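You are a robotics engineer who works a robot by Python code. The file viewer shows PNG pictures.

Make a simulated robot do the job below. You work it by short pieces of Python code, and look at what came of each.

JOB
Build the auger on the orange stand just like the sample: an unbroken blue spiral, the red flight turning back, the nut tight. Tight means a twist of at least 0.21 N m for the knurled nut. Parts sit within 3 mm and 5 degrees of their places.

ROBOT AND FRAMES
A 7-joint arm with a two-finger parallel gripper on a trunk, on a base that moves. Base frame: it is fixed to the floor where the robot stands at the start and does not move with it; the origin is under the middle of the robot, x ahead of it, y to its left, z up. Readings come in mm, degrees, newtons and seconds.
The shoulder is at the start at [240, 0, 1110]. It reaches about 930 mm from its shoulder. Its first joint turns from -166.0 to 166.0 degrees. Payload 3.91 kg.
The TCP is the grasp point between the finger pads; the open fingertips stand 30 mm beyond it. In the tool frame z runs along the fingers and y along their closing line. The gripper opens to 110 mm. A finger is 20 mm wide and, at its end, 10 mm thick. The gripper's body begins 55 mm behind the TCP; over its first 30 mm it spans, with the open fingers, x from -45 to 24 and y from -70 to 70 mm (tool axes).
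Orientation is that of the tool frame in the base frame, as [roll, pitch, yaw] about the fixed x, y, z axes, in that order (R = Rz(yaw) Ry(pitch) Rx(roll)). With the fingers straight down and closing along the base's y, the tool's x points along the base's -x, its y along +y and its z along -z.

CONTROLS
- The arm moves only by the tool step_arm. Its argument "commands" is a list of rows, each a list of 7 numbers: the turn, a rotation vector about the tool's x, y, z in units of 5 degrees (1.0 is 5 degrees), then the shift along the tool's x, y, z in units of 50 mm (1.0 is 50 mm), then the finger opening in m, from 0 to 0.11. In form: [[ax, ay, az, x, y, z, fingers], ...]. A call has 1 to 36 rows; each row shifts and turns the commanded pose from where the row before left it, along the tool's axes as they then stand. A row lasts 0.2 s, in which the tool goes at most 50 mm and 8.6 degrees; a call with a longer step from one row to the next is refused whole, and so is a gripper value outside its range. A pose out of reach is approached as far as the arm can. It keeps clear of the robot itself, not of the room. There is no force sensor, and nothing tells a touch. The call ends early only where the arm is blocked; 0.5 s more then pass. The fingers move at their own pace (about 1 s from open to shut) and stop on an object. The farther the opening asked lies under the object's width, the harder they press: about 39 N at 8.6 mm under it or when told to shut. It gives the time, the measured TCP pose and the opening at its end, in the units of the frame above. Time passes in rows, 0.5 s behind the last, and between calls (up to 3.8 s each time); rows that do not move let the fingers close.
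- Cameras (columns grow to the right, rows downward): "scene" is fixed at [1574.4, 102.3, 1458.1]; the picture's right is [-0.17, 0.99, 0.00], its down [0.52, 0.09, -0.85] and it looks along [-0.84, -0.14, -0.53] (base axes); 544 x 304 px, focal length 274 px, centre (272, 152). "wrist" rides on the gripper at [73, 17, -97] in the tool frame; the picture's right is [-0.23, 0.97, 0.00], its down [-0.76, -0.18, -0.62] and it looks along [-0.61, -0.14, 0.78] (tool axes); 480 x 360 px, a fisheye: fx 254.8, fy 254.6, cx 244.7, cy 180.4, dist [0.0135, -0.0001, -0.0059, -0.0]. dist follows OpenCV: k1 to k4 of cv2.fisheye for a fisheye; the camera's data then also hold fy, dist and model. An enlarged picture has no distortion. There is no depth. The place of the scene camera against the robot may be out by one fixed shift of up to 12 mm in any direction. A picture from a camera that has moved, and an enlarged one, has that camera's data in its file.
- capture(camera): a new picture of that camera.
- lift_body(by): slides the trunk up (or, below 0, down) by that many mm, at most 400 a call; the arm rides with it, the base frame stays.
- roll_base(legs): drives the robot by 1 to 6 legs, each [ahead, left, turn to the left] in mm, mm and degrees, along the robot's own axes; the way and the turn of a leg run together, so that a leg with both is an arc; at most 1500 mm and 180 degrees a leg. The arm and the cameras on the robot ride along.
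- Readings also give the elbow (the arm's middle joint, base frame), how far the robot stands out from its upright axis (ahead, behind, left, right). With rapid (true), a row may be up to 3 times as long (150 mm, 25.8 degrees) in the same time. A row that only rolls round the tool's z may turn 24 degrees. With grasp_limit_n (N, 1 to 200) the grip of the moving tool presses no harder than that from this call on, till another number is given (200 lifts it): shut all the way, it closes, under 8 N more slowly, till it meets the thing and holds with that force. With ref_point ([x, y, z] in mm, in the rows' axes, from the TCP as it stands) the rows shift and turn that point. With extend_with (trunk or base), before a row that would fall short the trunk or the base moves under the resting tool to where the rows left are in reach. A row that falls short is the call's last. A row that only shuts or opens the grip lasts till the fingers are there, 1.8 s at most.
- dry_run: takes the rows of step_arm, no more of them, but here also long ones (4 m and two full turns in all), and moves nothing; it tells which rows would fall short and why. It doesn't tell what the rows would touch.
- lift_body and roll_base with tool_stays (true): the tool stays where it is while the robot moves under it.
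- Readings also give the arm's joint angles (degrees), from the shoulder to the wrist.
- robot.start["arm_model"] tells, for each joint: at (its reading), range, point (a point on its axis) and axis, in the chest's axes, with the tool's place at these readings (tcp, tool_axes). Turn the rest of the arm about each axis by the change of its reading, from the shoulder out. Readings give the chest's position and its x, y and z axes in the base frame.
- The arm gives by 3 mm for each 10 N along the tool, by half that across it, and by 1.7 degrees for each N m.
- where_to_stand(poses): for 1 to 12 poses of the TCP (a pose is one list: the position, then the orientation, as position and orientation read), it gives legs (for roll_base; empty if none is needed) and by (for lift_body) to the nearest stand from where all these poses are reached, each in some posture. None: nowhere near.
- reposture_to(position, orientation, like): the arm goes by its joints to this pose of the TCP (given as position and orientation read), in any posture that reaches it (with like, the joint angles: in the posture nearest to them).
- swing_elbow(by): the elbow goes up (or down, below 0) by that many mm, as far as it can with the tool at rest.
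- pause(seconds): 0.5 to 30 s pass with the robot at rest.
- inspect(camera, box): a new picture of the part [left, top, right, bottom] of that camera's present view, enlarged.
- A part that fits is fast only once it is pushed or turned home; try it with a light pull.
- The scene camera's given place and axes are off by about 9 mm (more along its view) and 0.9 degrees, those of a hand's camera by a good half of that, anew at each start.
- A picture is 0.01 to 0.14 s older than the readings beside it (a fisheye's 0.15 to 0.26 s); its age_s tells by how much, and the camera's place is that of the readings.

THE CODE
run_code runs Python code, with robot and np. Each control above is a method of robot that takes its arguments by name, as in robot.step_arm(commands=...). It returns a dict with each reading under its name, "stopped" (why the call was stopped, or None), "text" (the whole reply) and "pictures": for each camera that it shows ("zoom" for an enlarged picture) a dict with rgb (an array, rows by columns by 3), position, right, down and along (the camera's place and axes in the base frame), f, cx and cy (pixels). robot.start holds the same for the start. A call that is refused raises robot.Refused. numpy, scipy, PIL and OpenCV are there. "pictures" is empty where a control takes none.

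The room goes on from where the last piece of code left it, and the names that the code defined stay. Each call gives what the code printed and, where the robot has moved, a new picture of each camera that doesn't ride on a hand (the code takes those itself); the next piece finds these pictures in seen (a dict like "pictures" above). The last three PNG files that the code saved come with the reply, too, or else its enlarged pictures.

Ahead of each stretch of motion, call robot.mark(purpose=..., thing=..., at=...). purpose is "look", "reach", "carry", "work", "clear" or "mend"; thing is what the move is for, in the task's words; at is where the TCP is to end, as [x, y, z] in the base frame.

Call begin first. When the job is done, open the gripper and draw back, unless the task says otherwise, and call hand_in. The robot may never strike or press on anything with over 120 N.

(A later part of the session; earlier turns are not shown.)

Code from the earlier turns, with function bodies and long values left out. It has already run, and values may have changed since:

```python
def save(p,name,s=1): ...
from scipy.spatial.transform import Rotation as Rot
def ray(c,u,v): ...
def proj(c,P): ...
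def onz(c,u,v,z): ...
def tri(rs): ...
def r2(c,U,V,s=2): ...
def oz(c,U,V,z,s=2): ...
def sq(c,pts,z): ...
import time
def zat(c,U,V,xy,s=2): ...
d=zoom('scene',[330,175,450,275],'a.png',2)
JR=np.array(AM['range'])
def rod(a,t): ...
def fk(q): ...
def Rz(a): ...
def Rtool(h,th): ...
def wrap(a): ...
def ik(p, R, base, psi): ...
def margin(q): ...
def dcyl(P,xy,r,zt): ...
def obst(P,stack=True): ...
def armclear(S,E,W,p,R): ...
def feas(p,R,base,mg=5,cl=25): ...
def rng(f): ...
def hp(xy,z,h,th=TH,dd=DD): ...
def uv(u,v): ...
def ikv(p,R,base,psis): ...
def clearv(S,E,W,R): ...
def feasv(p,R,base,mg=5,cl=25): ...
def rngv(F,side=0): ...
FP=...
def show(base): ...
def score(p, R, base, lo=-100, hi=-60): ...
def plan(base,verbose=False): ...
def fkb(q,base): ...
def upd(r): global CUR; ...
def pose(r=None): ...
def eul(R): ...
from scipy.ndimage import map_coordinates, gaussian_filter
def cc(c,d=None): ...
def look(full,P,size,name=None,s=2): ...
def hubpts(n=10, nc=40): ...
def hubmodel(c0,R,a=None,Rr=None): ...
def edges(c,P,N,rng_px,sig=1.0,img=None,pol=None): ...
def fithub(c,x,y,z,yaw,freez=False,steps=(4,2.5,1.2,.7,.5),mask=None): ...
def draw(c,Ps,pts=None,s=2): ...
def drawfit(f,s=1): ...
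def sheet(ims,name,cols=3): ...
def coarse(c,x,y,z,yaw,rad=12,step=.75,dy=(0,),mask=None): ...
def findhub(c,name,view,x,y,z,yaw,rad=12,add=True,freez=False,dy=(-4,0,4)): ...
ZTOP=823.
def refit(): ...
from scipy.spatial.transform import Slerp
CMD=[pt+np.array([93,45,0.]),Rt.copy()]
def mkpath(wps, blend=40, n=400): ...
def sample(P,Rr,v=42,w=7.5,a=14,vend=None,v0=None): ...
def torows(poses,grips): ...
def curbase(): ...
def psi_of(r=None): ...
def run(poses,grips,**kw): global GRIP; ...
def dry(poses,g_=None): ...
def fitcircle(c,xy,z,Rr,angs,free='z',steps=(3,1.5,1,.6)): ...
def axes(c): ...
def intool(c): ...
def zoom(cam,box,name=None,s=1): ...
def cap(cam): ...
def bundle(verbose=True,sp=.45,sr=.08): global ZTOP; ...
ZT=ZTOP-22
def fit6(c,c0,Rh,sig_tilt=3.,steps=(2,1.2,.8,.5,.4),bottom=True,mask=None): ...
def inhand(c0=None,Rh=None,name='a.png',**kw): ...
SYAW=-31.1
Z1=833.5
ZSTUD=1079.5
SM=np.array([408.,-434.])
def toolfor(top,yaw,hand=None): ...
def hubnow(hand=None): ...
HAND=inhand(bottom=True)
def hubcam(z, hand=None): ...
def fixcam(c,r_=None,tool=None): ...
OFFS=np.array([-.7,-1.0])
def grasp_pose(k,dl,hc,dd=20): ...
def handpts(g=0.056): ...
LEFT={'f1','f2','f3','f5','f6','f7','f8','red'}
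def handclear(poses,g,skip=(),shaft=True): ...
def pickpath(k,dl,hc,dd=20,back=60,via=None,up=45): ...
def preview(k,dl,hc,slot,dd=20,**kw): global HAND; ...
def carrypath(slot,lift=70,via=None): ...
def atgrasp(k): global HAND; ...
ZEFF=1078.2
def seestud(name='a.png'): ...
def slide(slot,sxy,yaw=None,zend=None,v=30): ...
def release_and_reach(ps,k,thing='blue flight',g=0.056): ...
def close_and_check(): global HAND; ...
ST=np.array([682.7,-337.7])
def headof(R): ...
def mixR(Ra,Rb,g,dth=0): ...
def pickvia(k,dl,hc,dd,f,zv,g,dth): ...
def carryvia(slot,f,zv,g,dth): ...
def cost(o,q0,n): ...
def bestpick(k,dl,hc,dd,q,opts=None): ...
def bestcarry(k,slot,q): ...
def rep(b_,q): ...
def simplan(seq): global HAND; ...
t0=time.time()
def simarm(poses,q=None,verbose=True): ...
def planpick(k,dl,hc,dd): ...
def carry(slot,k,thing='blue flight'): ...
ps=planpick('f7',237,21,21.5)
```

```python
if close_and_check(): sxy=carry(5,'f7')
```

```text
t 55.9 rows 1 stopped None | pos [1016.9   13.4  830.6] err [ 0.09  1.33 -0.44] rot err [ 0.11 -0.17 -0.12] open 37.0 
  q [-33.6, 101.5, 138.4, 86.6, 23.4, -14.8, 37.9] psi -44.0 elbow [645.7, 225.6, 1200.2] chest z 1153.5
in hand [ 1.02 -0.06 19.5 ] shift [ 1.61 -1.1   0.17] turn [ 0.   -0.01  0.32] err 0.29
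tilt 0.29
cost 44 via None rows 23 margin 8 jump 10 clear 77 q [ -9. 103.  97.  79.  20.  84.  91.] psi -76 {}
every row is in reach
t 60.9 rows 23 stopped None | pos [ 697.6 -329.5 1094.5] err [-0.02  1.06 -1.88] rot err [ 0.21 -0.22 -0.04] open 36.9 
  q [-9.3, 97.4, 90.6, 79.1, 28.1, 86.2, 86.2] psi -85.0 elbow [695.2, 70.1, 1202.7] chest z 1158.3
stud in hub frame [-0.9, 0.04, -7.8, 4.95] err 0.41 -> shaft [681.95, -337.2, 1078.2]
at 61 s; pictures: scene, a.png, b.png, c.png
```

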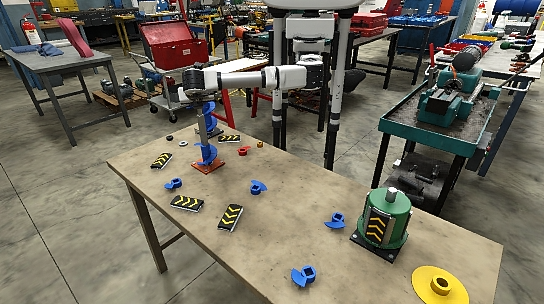

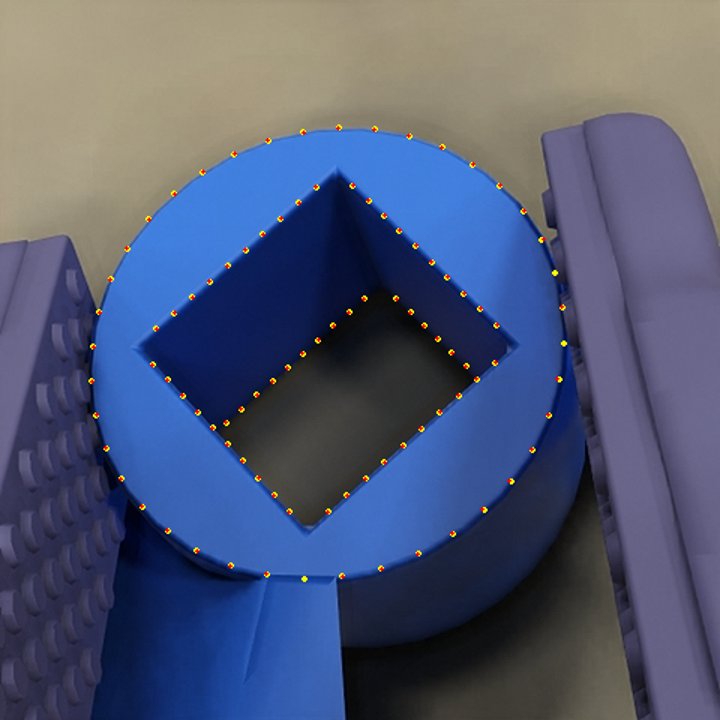

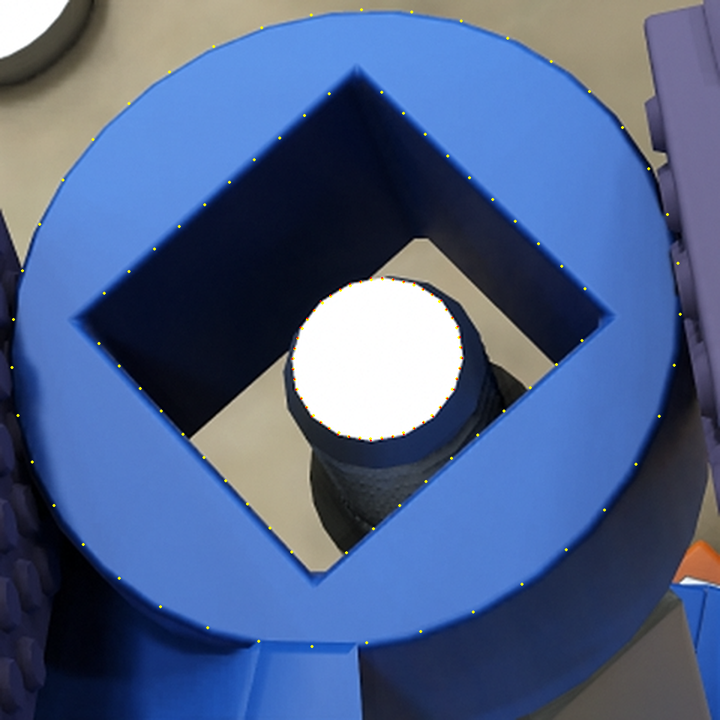

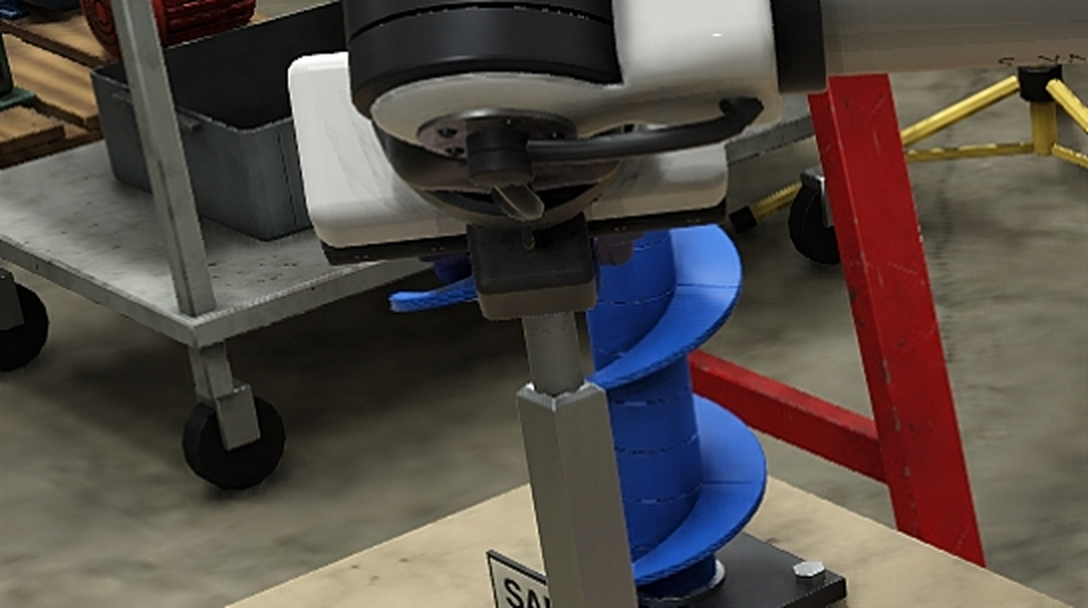

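```python
slide(5,(682.2,-337.35))
simplan([('f2',203,17.5,6,20),('f8',57,21.3,7,21.5),('f6',35,18,8,20)])
```

```text
every row is in reach [1079. 1067. 1057. 1051. 1045. 1031. 1009.  984.  963.  945.  932.  924.  922.]
sim end q [ -8.   85.1 100.3  77.1  36.6  79.4  96.2] psi [-85, -85, -85, -85, -85, -85, -85, -85, -85, -85, -85, -85, -85] min margin 27.2 min clear 66.7
t 63.7 rows 13 stopped None | pos [ 697.9 -328.3  932.9] err [0.78 1.91 0.72] rot err [ 0.02 -0.08 -0.18] open 36.9 
  q [-8.2, 84.8, 100.0, 77.1, 37.0, 79.7, 96.2] psi -85.5 elbow [693.0, 65.1, 1119.1] chest z 1159.4
f2 pick  cost 47 via (0.55, 910, 0.8, -10) rows 27 margin 15 jump 11 clear 61 q [-23.  94. 130. 122. -20. -85.  49.] psi -64 {}
f2 carry cost 73 via (0.35, 980, 0.8, -10) rows 23 margin 3 jump 15 clear 72 q [-31. 118.  99. 119.  29.  21.  47.] psi -62 {}
   down margin 7 [-24. 106. 115. 117.  35.  10.  56.]
f8 pick  cost 56 via (0.55, 960, 0.55, -10) rows 20 margin 16 jump 34 clear 53 q [-34.  86. 122.  59. -42. -15. 109.] psi -63 {}
f8 carry cost 88 via (0.55, 980, 0.55, 0) rows 25 margin 1 jump 6 clear 53 q [ -4. 118. 119.  79.  -1.  81. 107.] psi -51 {}
   down margin 7 [ -1. 108. 126.  79.   3.  74. 114.]
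f6 no pick
at 64 s; pictures: scene, b.png, c.png
```

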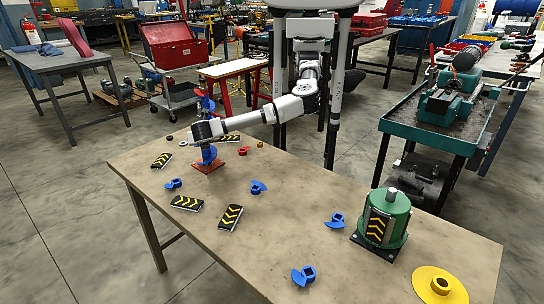

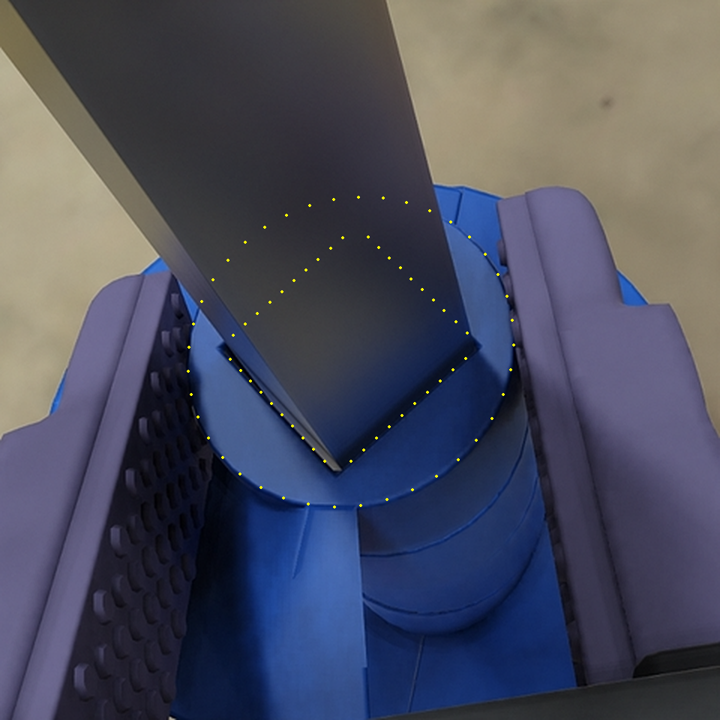

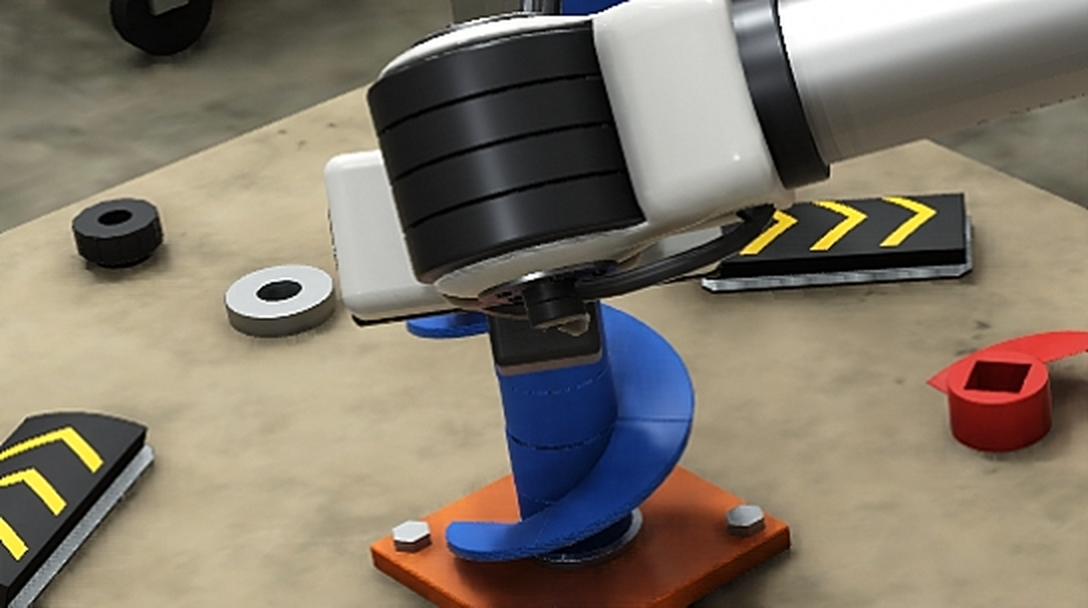

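```python
d['cam']='scene';kd=cc(d)
P=[oz(kd,*p_,ZT+12) for p_ in [(297,385),(561,526),(658,360)]];dc=(P[0]+P[2])/2;print(P,dc)
print('top',zat(kd,545,157,dc),'peg',zat(kd,561,90,dc))
zt_=zat(kd,545,157,dc)[2]
print('top radius',[np.linalg.norm((oz(kd,*p_,zt_)-dc)[:2]).round(1) for p_ in [(418,135),(675,180),(575,240)]])
print('rails',[((oz(kd,*p_,zt_-8)-dc)[:2]).round(1) for p_ in [(403,120),(683,228),(415,190),(580,265)]])
print('flange',[np.linalg.norm((oz(kd,*p_,ZT+25)-dc)[:2]).round(1) for p_ in [(344,290),(650,370),(540,440)]])
for dl in (5,15,25,35,45,55):
    pg,Rg=grasp_pose('f6',dl,18);Pp=pg+handpts(.056)@Rg.T;dd_=np.hypot(*(Pp[:,:2]-dc[:2]).T);i=dd_.argmin();print(dl,dd_[i].round(0),Pp[i],handpts(.056)[i])
```

```text
[array([1001.9,  229.1,  809.7]), array([1064.5,  340.4,  809.7]), array([957.2, 406.8, 809.7])] [979.6 318.  809.7]
top [980.1 319.6 951.3] peg [979.7 318.4 989.5]
top radius [np.float64(52.8), np.float64(55.5), np.float64(52.6)]
rails [array([-25.2, -55.5]), array([28.8, 55. ]), array([ 22.7, -55.9]), array([58.7,  6.7])]
flange [np.float64(71.4), np.float64(77.5), np.float64(51.9)]
5 83.0 [908.6 275.9 876.8] [ 27. -70. -48.]
15 92.0 [944.5 232.8 818.2] [ 10. -38.  30.]
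25 92.0 [938.  235.5 818.2] [ 10. -38.  30.]
35 94.0 [931.1 237.1 818.2] [ 10. -38.  30.]
45 98.0 [924.1 237.4 818.2] [ 10. -38.  30.]
55 103.0 [917.1 236.5 818.2] [ 10. -38.  30.]
at 64 s; pictures: none, as the robot has not moved
```

```python
DR=np.array([979.6,318.])
def handclear(poses,g,skip=(),shaft=True):
    out={}
    P=np.vstack([p_+handpts(g)@R_.T for p_,R_ in poses])
    if shaft: out['shaft']=dcyl(P,ST,14,1080).min()
    out['sample']=dcyl(P,SM,46,1085).min();out['drum']=min(dcyl(P,DR,70,955).min(),dcyl(P,DR,15,992).min(),dcyl(P,DR,76,ZT+28).min());out['table']=P[:,2].min()-ZT
    for k in LEFT:
        if k not in skip: out[k]=dcyl(P,FP[k][:2],45,ZTOP).min()
    return {k:round(float(v)) for k,v in out.items() if v<40}
def cycle_dry(k,dl,hc,slot,dd):
    global HAND
    sv=[CMD[0].copy(),CMD[1].copy()];hs=HAND;q=np.array(CUR['joint angles'])
    try:
        b1=bestpick(k,dl,hc,dd,q);print(rep(b1,q));CMD[:]=b1[2][-1];q=b1[3][-1][0]
        HAND=(CMD[1].T@(np.array([*(np.array(FP[k][:2])+OFFS),ZTOP])-CMD[0]),CMD[1].T@Rz(FP[k][2]))
        b2=bestcarry(k,slot,q);print(rep(b2,q));al=b1[2][1::2]+[b1[2][-1]]+b2[2][1::2]+[b2[2][-1],toolfor([*ST,Z1+22*(slot-1)],SYAW+90*(slot-1))]
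    finally: CMD[:]=sv;HAND=hs
    print(len(al),dry(al));return b1[2]
ps=cycle_dry('f2',203,17.5,6,20)
```

```text
cost 47 via (0.55, 910, 0.8, -10) rows 27 margin 15 jump 11 clear 61 q [-23.  94. 130. 122. -20. -85.  49.] psi -64 {}
cost 73 via (0.35, 980, 0.8, -10) rows 23 margin 3 jump 15 clear 72 q [-31. 118.  99. 119.  29.  21.  47.] psi -62 {}
27 every row is in reach
at 64 s; pictures: scene
```

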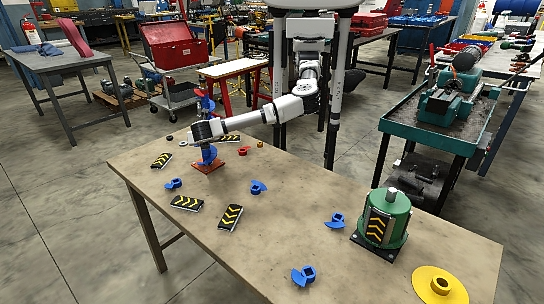

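```python
def stackclear(ps,n,g=.056):
    return [int(dcyl(p_+handpts(g)@R_.T,ST,45,Z1+22*(n-1)).min()) for p_,R_ in ps]
sc=stackclear(ps,5);print(sc)
assert min(sc[3:])>10
release_and_reach(ps,'f2')
```

```text
[-8, 5, 20, 19, 18, 19, 21, 21, 20, 21, 23, 27, 33, 40, 48, 56, 62, 60, 58, 60, 72, 86, 96, 105, 111, 111, 111]
t 64.6 rows 1 stopped None | pos [ 696.5 -327.8  930.4] err [-0.62  2.41 -1.78] rot err [-0.17  0.05 -0.12] open 56.1 
  q [-8.3, 84.5, 100.0, 77.1, 37.1, 79.6, 96.4] psi -85.5 elbow [691.5, 64.2, 1117.8] chest z 1159.1
t 70.5 rows 27 stopped None | pos [807.3 -98.8 826.3] err [-0.41  1.45 -0.38] rot err [ 0.04 -0.3  -0.28] open 56.1 
  q [-27.3, 88.7, 126.5, 121.7, -16.3, -86.9, 55.6] psi -71.5 elbow [662.7, 186.1, 1130.9] chest z 1160.7
in hand [ 5.4  -0.28 16.11] shift [ 0.19 -0.22  0.76] turn [-0.11  0.03  0.24] err 0.23
hub seen at (array([823.8, -97.7, 821.9]), np.float64(165.32358130944758)) tool-frame top [ 5.4 -0.3 16.1]
at 71 s; pictures: scene, a.png, c.png
```

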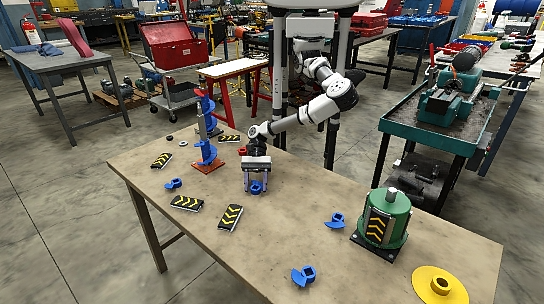

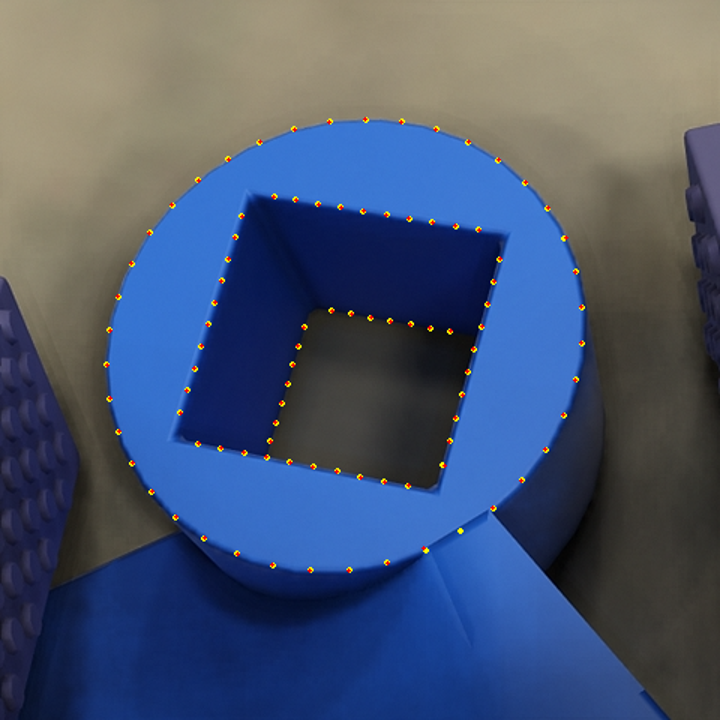

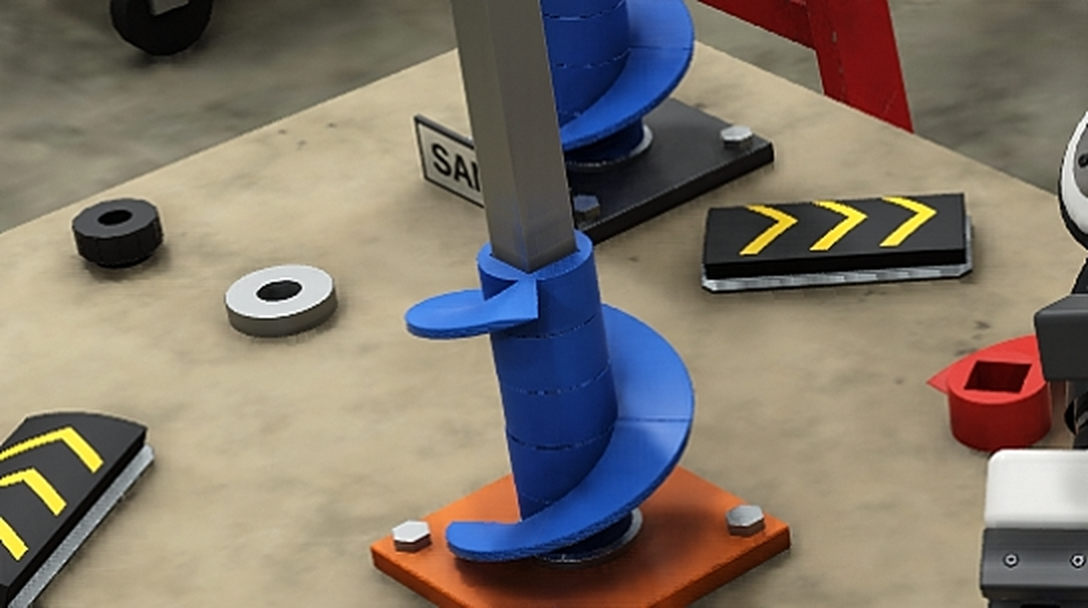

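```python
def partclear(ps):
    m=999
    dense=[]
    for a_,b_ in zip([tuple(CMD)]+ps[:-1],ps):
        for t in (.33,.66,1): dense.append((a_[0]+a_[1]@HAND[0])*(1-t)+t*(b_[0]+b_[1]@HAND[0]))
    for c_ in dense:
        dxy=np.linalg.norm(c_[:2]-ST)
        if dxy<2.5: continue
        m=min(m,max(c_[2]-22-ZSTUD+(8 if dxy<6 else 0),dxy-45-(45 if c_[2]-22<1012 else 14)))
    return m
def bestcarry(k,slot,q):
    best=None
    for v in [None]+[(f,zv,g,dth) for f,zv in ((.1,920),(.1,980),(.35,920),(.35,980),(.55,980),(.55,1040)) for g in (.3,.55,.8,.95) for dth in (-10,0,15)]:
        ps=carrypath(slot,via=v and carryvia(slot,*v));hc_=handclear(ps,.037,skip=(k,));hc_.pop('table',0);sh=hc_.pop('shaft',99)
        if len(ps)>36 or sh<3 or min(list(hc_.values())+[99])<15 or partclear(ps)<8: continue
        o=simarm(ps,q,False);c_=cost(o,q,len(ps));hc_['part']=round(partclear(ps))
        if best is None or c_<best[0]: best=(c_,v,ps,o,hc_)
    return best
if close_and_check(): sxy=carry(6,'f2')
```

```text
t 71.9 rows 1 stopped None | pos [807.6 -98.3 826.4] err [-0.11  1.95 -0.28] rot err [-0.01 -0.31 -0.27] open 36.8 
  q [-27.3, 88.6, 126.4, 121.6, -16.4, -87.0, 55.6] psi -71.5 elbow [662.7, 186.1, 1130.9] chest z 1160.7
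in hand [ 5.12 -0.17 16.35] shift [-0.08  0.09 -0.36] turn [ 0.04  0.08 -0.07] err 0.29
tilt 0.14
cost 65 via (0.1, 920, 0.8, -10) rows 25 margin 9 jump 33 clear 72 q [-31. 111.  95. 119.  44.  24.  35.] psi -69 {'part': 19}
every row is in reach
t 77.4 rows 25 stopped None | pos [ 684.4 -320.2 1088.2] err [-0.48  1.32 -2.99] rot err [ 0.32 -0.17  0.03] open 36.8 
  q [-31.7, 111.1, 94.1, 118.8, 45.7, 25.3, 33.4] psi -69.5 elbow [640.0, 191.3, 1279.5] chest z 1154.6
stud in hub frame [-0.34, -1.57, -7.8, 4.95] err 0.82 -> shaft [683.87, -338.8, 1078.2]
at 77 s; pictures: scene, a.png, b.png, c.png
```

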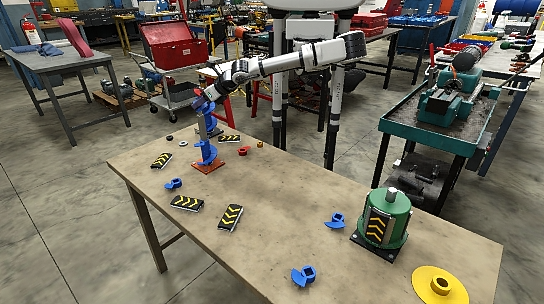

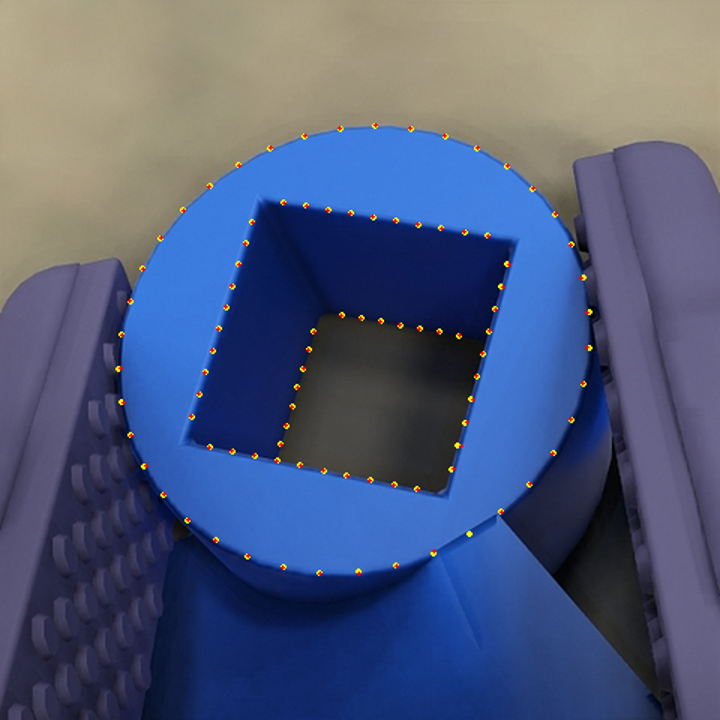

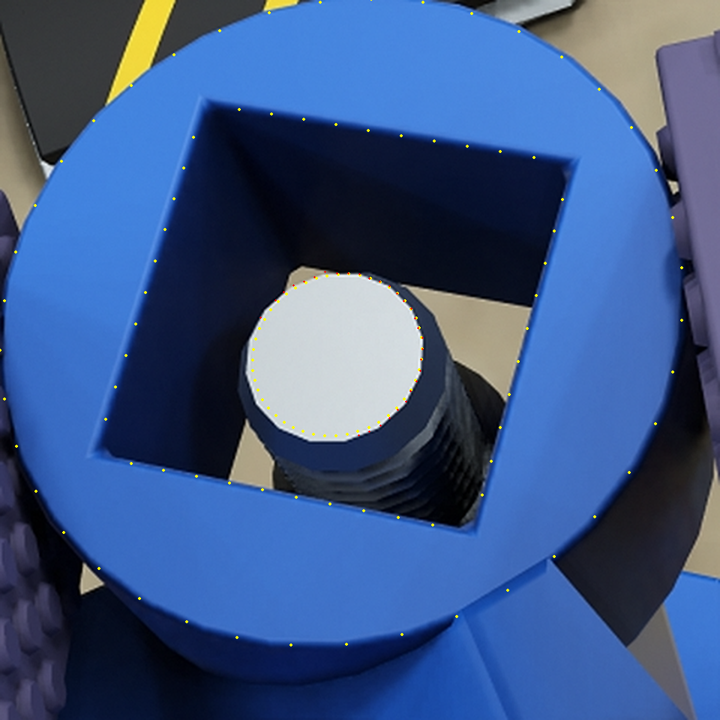

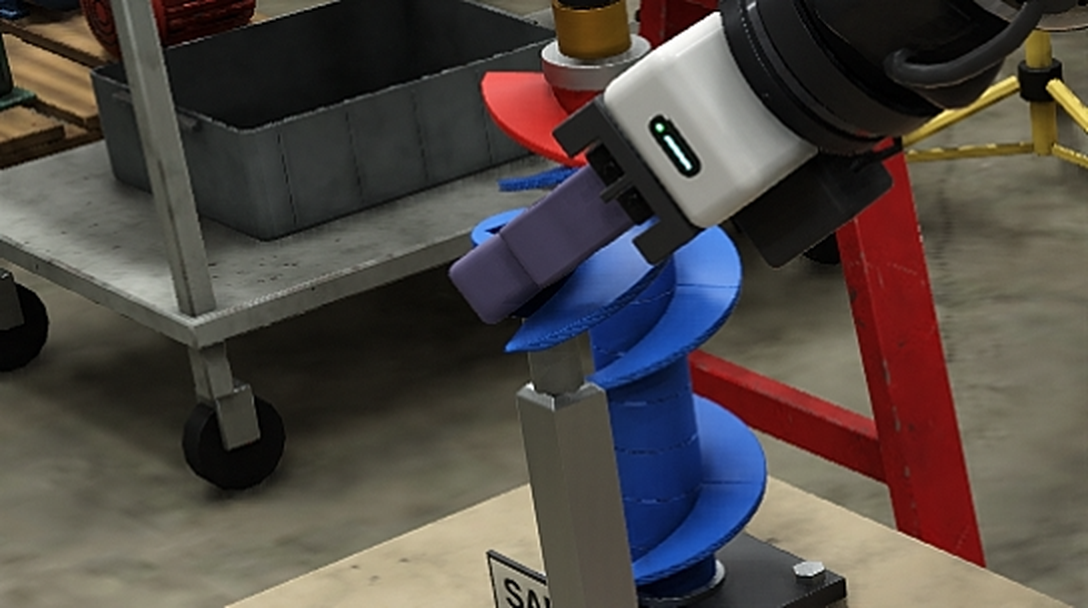

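```python
def seestud(name='a.png',rs=4.96):
    c0,Rh=HAND;W=cap('wrist');dz=ZEFF-hubnow()[0][2]
    zh=hubcam(look(intool(W),c0+dz*Rh[:,2],36))
    k=cc(zh);im=gaussian_filter(zh['rgb'].astype(float).min(2),1.5);an=np.radians(np.arange(0,360,15.));N=np.stack([np.cos(an),np.sin(an),0*an],1);best=(-1e9,)
    for gx in np.arange(-4,4.1,.25):
        for gy in np.arange(-4,4.1,.25):
            u1=proj(k,[gx,gy,dz]+4.6*N);u2=proj(k,[gx,gy,dz]+5.4*N)
            s=np.abs(np.clip(map_coordinates(im,u1.T[::-1],order=1)-map_coordinates(im,u2.T[::-1],order=1),-40,40).sum())
            if s>best[0]: best=(s,gx,gy)
    p_,m,P,e=fitcircle(zh,best[1:],dz,rs,np.arange(0,360,7.5),'xyr',steps=(.6,.5,.4,.3))
    draw(zh,np.vstack([P,hubmodel(np.zeros(3),np.eye(3))[0]]),m).resize((720,720)).save(name)
    o=k['position'];p2=o+(p_[:3]-o)*rs/p_[3]
    b=curbase();fkp=fkb(np.array(CUR['joint angles']),(94.,45.5,0,b[3]))[0]
    dzr=(fkp[2]+pose()[0][2])/2-CMD[0][2];p3=o+(p_[:3]-o)*(o[2]-(dz-dzr))/(o[2]-dz)
    out=[(CMD[0]+CMD[1]@(c0+Rh@v)) for v in (p_[:3],p2,p3)]
    print('r',p_[3].round(3),'err',round(e,2),'shaft by command z',out[0],'by size',out[1],'by reading z',out[2]);return np.mean(out,0)[:2]
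sxy=seestud();print(sxy)
```

```text
r 5.143 err 0.29 shaft by command z [ 684.1 -338.7 1078.2] by size [ 683.7 -336.6 1082.7] by reading z [ 683.9 -337.7 1080.4]
[ 683.9 -337.7]
at 77 s; pictures: a.png
```

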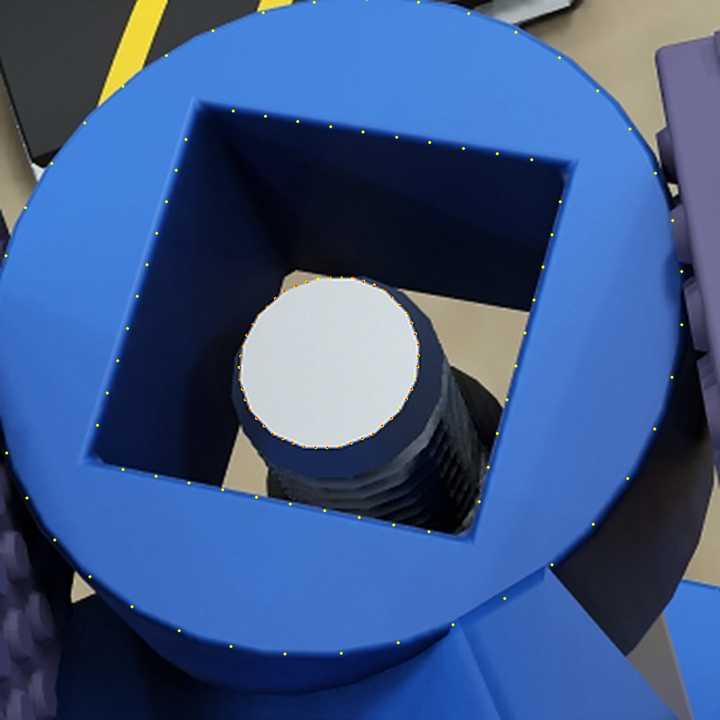

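```python
slide(6,(683.6,-337.4),zend=Z1+22*5+1.2)
ps=cycle_dry('f8',57,21.8,7,21.5);print(stackclear(ps,6))
```

```text
every row is in reach [1079. 1067. 1057. 1051. 1045. 1031. 1009.  987.  970.  956.  947.  945.]
sim end q [-26.5 100.5 110.5 117.2  57.3  14.7  37.1] psi [-70, -70, -70, -70, -70, -70, -70, -70, -70, -70, -70, -70] min margin 13.6 min clear 67.3
t 80.1 rows 12 stopped None | pos [ 685.5 -319.4  950.6] err [-0.28  1.82  0.71] rot err [ 0.03 -0.13 -0.07] open 36.8 
  q [-26.5, 101.2, 111.0, 117.4, 55.6, 14.2, 38.6] psi -69.5 elbow [668.3, 177.2, 1213.4] chest z 1154.7
cost 82 via (0.55, 910, 0.55, -10) rows 19 margin 1 jump 21 clear 50 q [-26.  96. 144.  59. -10.  -9.  54.] psi -38 {}
cost 88 via (0.55, 1040, 0.55, 0) rows 25 margin 1 jump 10 clear 50 q [ -8. 108. 104.  79.  13.  83.  96.] psi -68 {'part': 20}
24 every row is in reach
[-12, 2, 20, 36, 66, 104, 145, 187, 220, 253, 289, 325, 357, 385, 416, 450, 467, 467, 467]
at 80 s; pictures: scene, b.png, c.png
```

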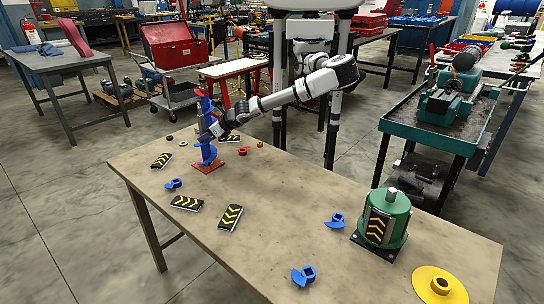

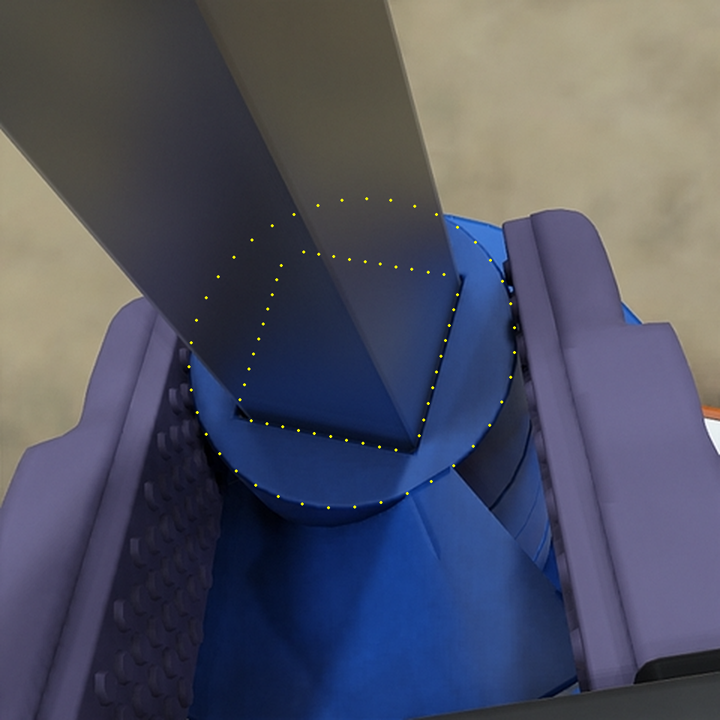

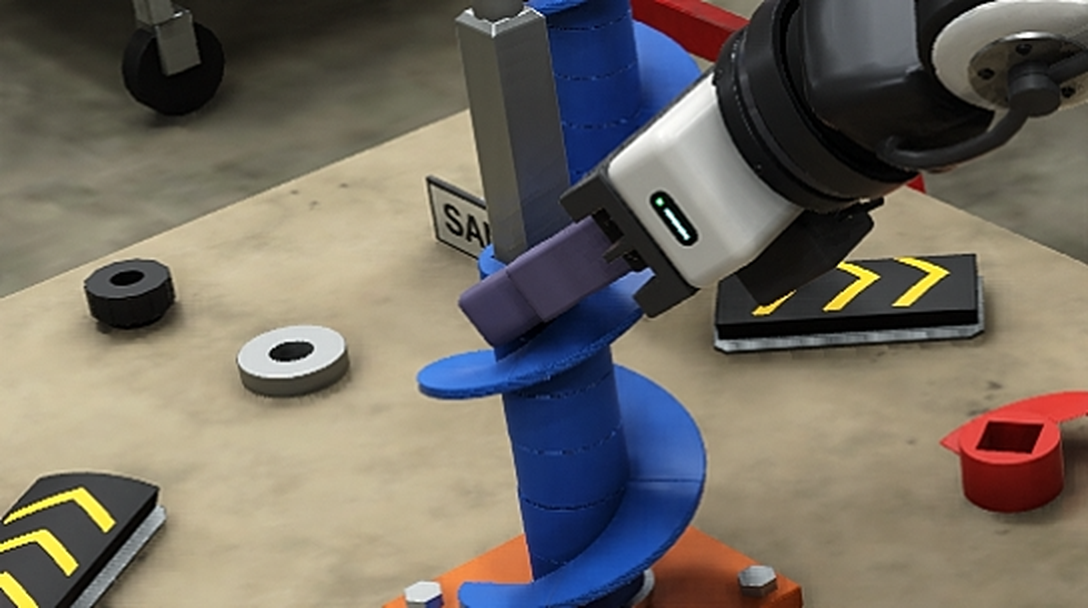

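```python
OFFS=np.array([-2.5,-2.2])
ps=planpick('f8',57,21.6,21.5)
release_and_reach(ps,'f8')
```

```text
cost 79 via (0.55, 910, 0.55, -10) rows 19 margin 1 jump 17 clear 52 q [-26.  96. 144.  60.  -9.  -9.  53.] psi -38 {}
every row is in reach
t 81.0 rows 1 stopped None | pos [ 684.4 -318.4  947.2] err [-1.38  2.82 -2.69] rot err [ 0.03 -0.13 -0.07] open 55.9 
  q [-26.6, 101.0, 111.2, 117.4, 55.8, 14.0, 38.7] psi -69.0 elbow [665.1, 174.2, 1211.7] chest z 1154.5
t 85.2 rows 19 stopped None | pos [1121.   116.2  831.3] err [ 0.97  1.21 -0.34] rot err [ 0.24 -0.43 -0.21] open 55.9 
  q [-25.5, 96.0, 145.2, 59.8, -3.6, -9.5, 47.0] psi -37.0 elbow [668.0, 186.1, 1165.8] chest z 1157.4
in hand [-0.23 -0.58 21.  ] shift [-0.78 -0.14 -1.7 ] turn [-0.06 -0.2   0.15] err 0.27
hub seen at (array([1137.1,  113.8,  819.4]), np.float64(-62.931713709081315)) tool-frame top [-0.2 -0.6 21. ]
at 85 s; pictures: scene, a.png, c.png
```

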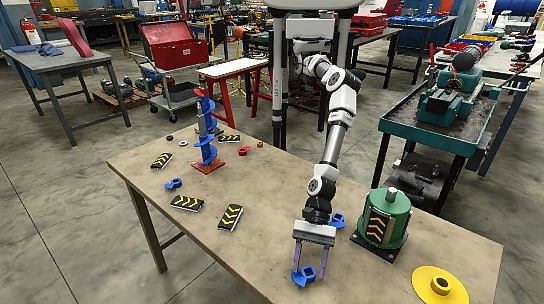

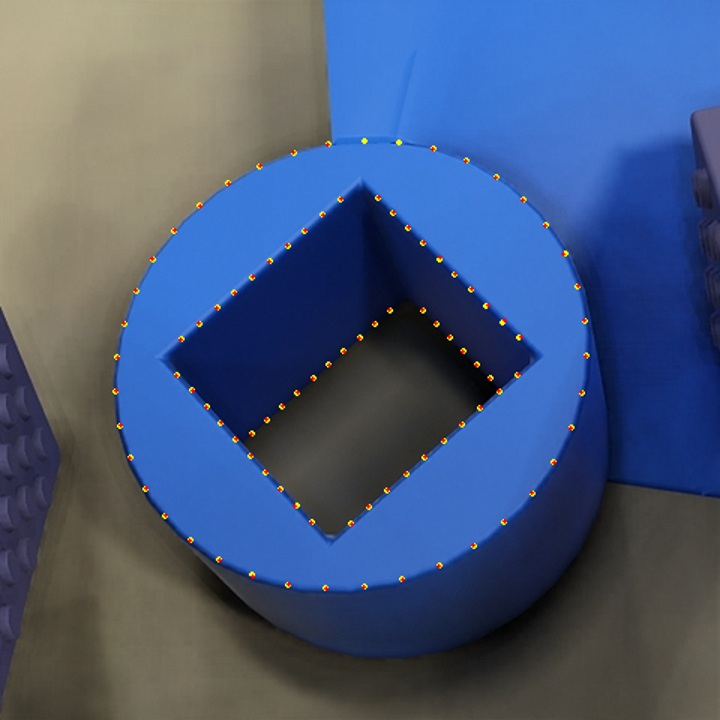

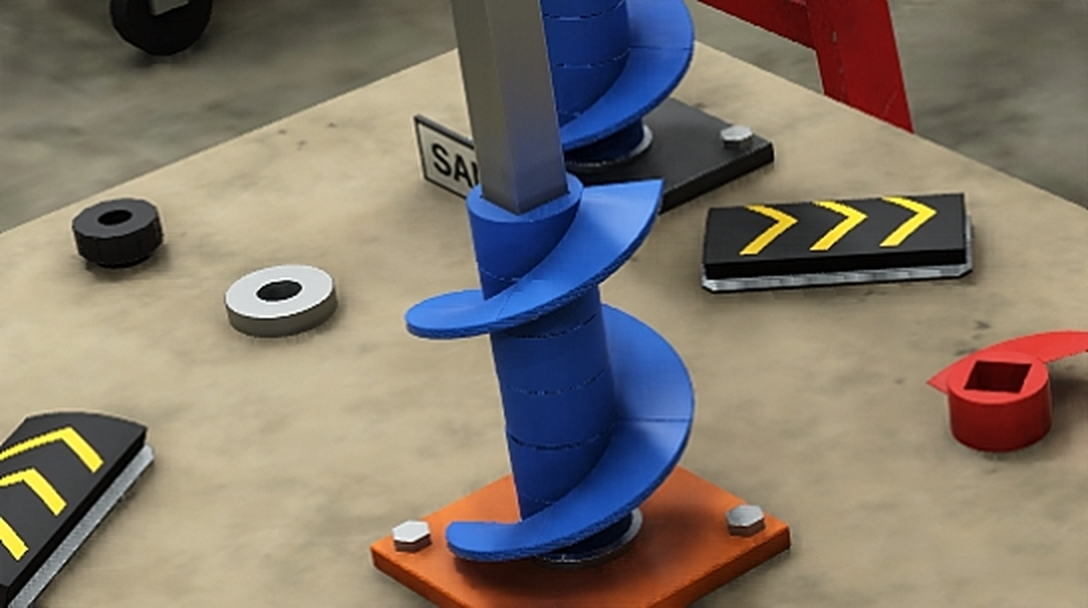

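```python
if close_and_check(): sxy=carry(7,'f8');print(sxy)
```

```text
t 86.7 rows 1 stopped None | pos [1120.9  116.2  831.3] err [ 0.87  1.21 -0.34] rot err [ 0.21 -0.22 -0.19] open 36.6 
  q [-25.4, 96.2, 145.4, 59.7, -3.9, -9.2, 46.9] psi -36.5 elbow [668.0, 186.1, 1165.8] chest z 1157.3
in hand [ 0.72 -0.1  21.58] shift [0.96 0.6  0.44] turn [0.15 0.27 0.3 ] err 0.34
tilt 0.12
cost 88 via (0.1, 920, 0.3, 0) rows 25 margin 1 jump 14 clear 36 q [ -6. 114. 112.  79.   5.  82. 103.] psi -58 {'part': 20}
every row is in reach
t 92.1 rows 25 stopped None | pos [ 697.2 -330.  1095.9] err [-1.79 -0.16 -1.89] rot err [ 0.28 -0.29 -0.19] open 36.6 
  q [-8.5, 104.8, 99.4, 78.9, 18.6, 83.6, 92.7] psi -73.5 elbow [686.8, 64.1, 1244.4] chest z 1156.1
r 5.038 err 0.29 shaft by command z [ 682.8 -336.2 1078.2] by size [ 683.5 -335.6 1080.3] by reading z [ 683.4 -335.6 1080.2]
[ 683.2 -335.8]
at 92 s; pictures: scene, a.png, b.png, c.png
```

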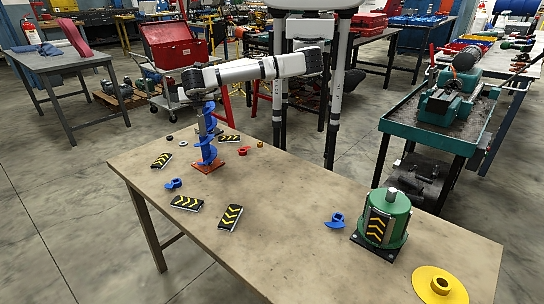

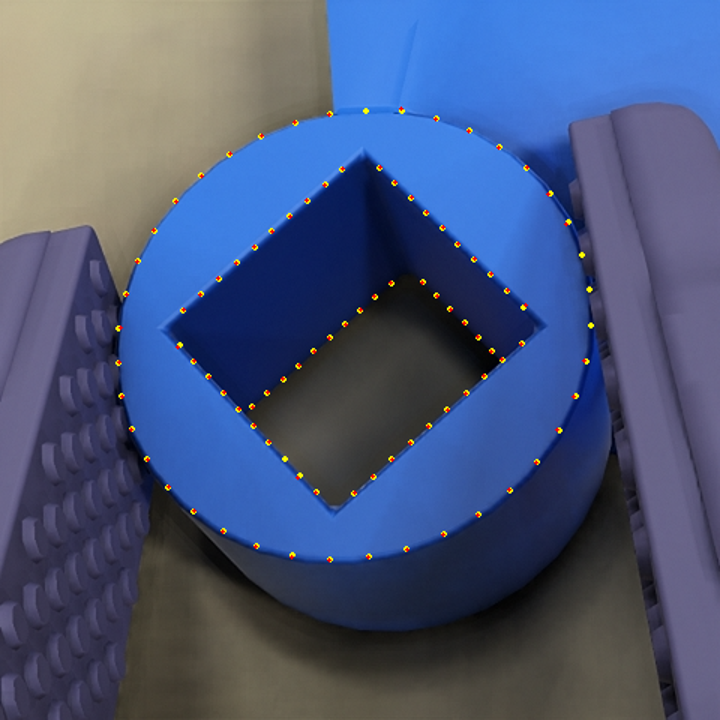

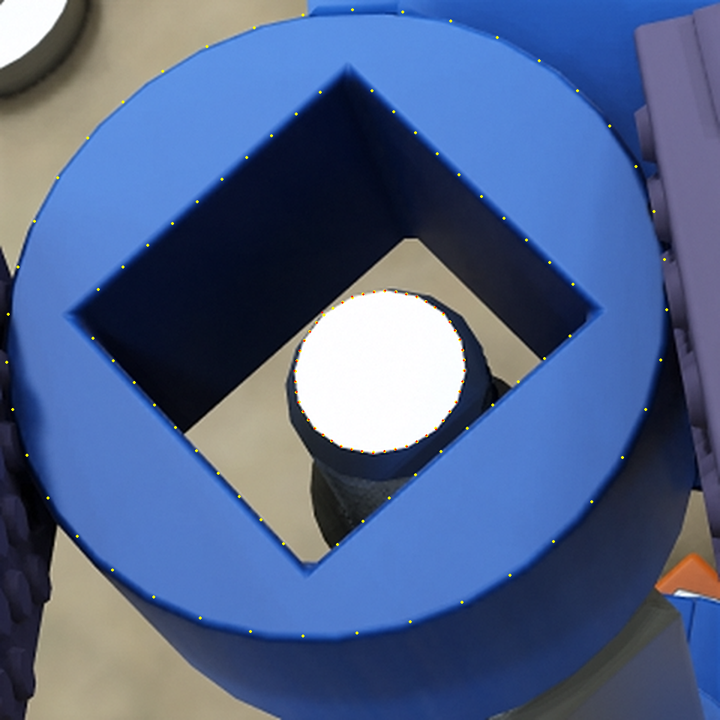

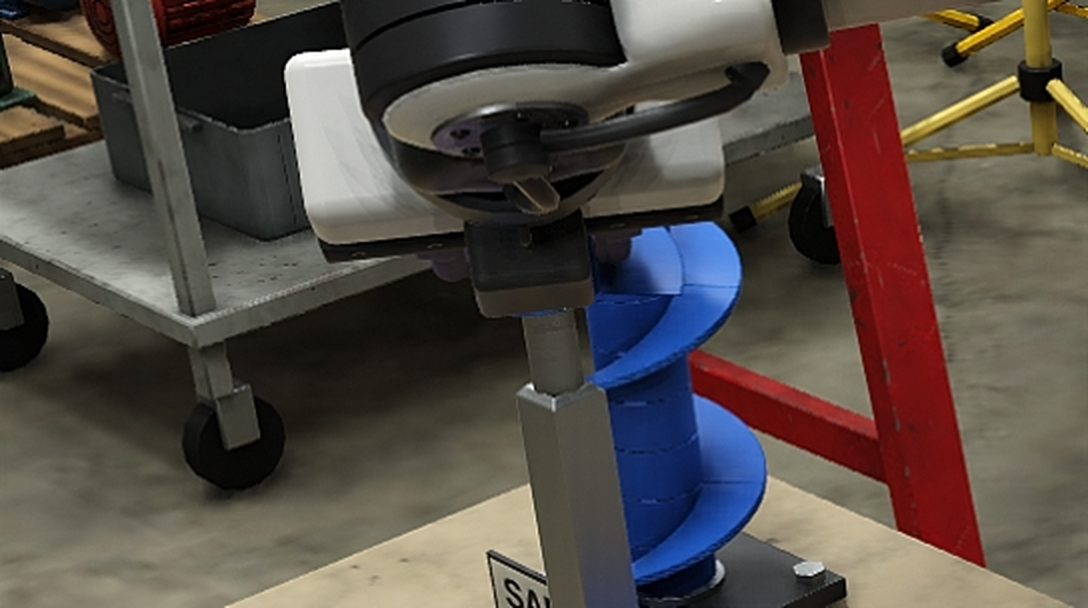

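```python
slide(7,(683.1,-336.1),zend=Z1+22*6+1.0)
OFFS=np.array([-1.2,-2.2])
for dl in (15,22,30):
    try: ps=cycle_dry('f6',dl,17.8,8,20);print(stackclear(ps,7)[:6])
    except Exception as e: print(dl,e)
```

```text
every row is in reach [1079. 1067. 1057. 1051. 1045. 1031. 1009.  992.  978.  969.  966.]
sim end q [ -7.4  95.5 106.1  78.6  24.6  77.9  99.4] psi [-74, -74, -74, -74, -74, -74, -74, -74, -74, -74, -74] min margin 20.0 min clear 69.7
t 94.5 rows 11 stopped None | pos [ 697.6 -326.8  979.6] err [-1.79  1.44  1.31] rot err [ 0.1  -0.05 -0.11] open 36.6 
  q [-7.4, 96.6, 106.9, 79.0, 23.3, 77.7, 99.9] psi -72.5 elbow [693.7, 59.0, 1183.2] chest z 1152.9
cost 42 via None rows 25 margin 17 jump 6 clear 61 q [-67.  97. 129. 106.   4. -25.  72.] psi -59 {'drum': 17}
cost 48 via (0.35, 920, 0.55, -10) rows 23 margin 12 jump 25 clear 72 q [-30. 108.  93. 113.  36.  34.  48.] psi -73 {'drum': 27, 'part': 19}
26 every row is in reach
[-6, 7, 25, 40, 56, 80]
cost 44 via (0.55, 910, 0.55, 0) rows 26 margin 19 jump 8 clear 61 q [-67.  94. 126. 108.  -4. -34.  78.] psi -64 {'drum': 17}
cost 80 via (0.55, 980, 0.55, -10) rows 20 margin 1 jump 16 clear 73 q [-30. 120.  99. 118.  22.  22.  54.] psi -60 {'drum': 26, 'part': 20}
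26 every row is in reach
[-6, 7, 24, 36, 52, 74]
cost 46 via (0.55, 910, 0.55, 0) rows 27 margin 18 jump 9 clear 61 q [-64.  94. 127. 109.  -7. -43.  73.] psi -63 {'drum': 18}
cost 86 via (0.55, 1040, 0.8, 0) rows 22 margin 1 jump 14 clear 73 q [-32. 121.  98. 122.  41.  14.  29.] psi -59 {'drum': 27, 'part': 20}
27 every row is in reach
[-6, 7, 24, 35, 50, 71]
at 95 s; pictures: scene, b.png, c.png
```

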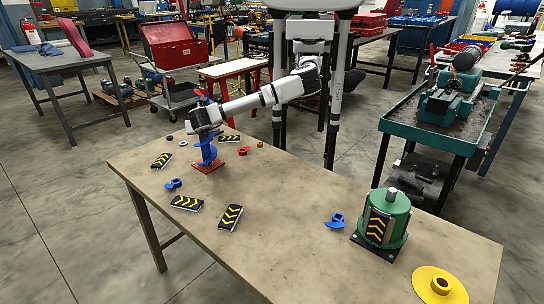

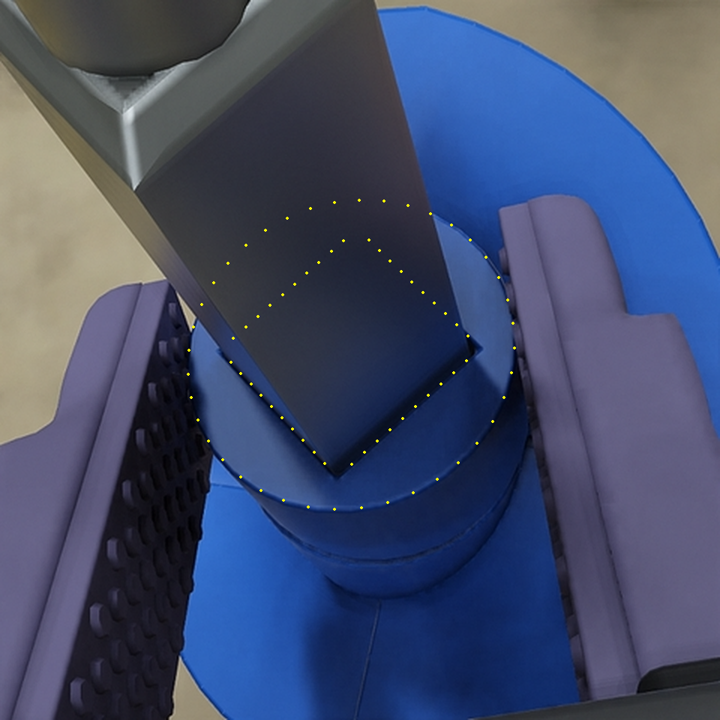

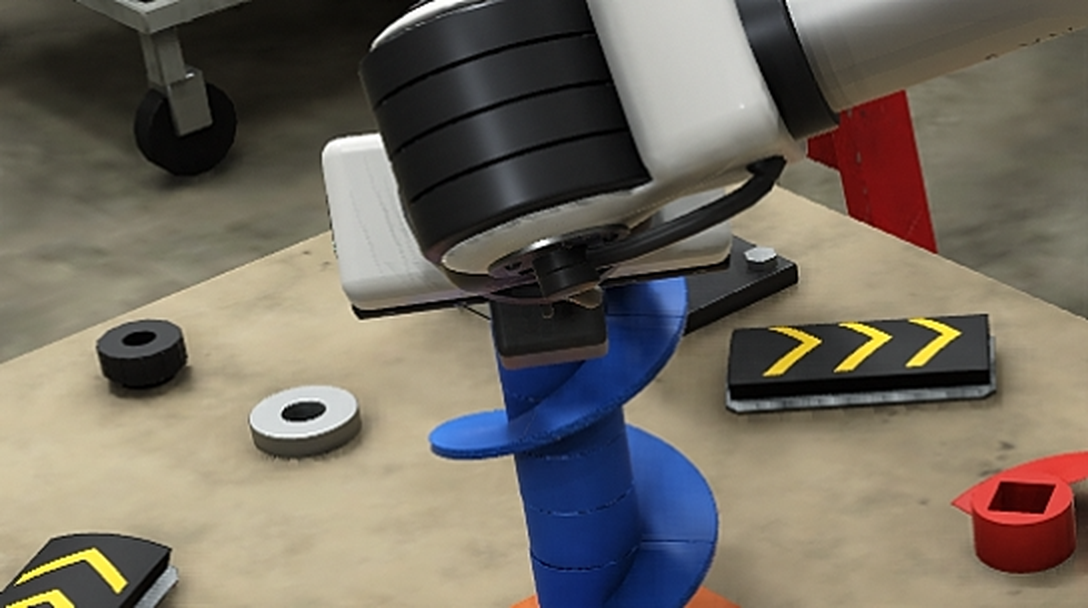

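```python
ps=planpick('f6',16,17.8,20);print(stackclear(ps,7)[:8])
release_and_reach(ps,'f6');save(cap('wrist'),'b.png',1.5)
```

```text
cost 42 via (0.55, 910, 0.55, 0) rows 25 margin 19 jump 7 clear 61 q [-69.  93. 125. 106.  -2. -26.  81.] psi -64 {'drum': 17}
every row is in reach
[-6, 7, 24, 37, 54, 78, 102, 124]
t 95.5 rows 1 stopped None | pos [ 698.5 -325.8  977.4] err [-0.89  2.44 -0.89] rot err [ 0.12 -0.37 -0.25] open 55.7 
  q [-7.5, 96.6, 107.0, 79.1, 23.7, 77.4, 100.0] psi -72.5 elbow [693.7, 59.0, 1183.2] chest z 1152.8
t 100.9 rows 25 stopped None | pos [908.2 198.9 827.8] err [-0.63  1.2   0.82] rot err [-0.01 -0.1  -0.32] open 55.7 
  q [-65.6, 97.3, 129.9, 105.6, 5.7, -25.7, 68.2] psi -57.5 elbow [505.9, 364.7, 1181.0] chest z 1155.3
in hand [ 4.53 -1.17 16.86] shift [-0.29  1.13 -0.09] turn [ 0.17 -0.17  0.31] err 0.28
hub seen at (array([925.3, 197. , 821. ]), np.float64(-22.370774154552226)) tool-frame top [ 4.5 -1.2 16.9]
at 101 s; pictures: scene, a.png, c.png, b.png
```

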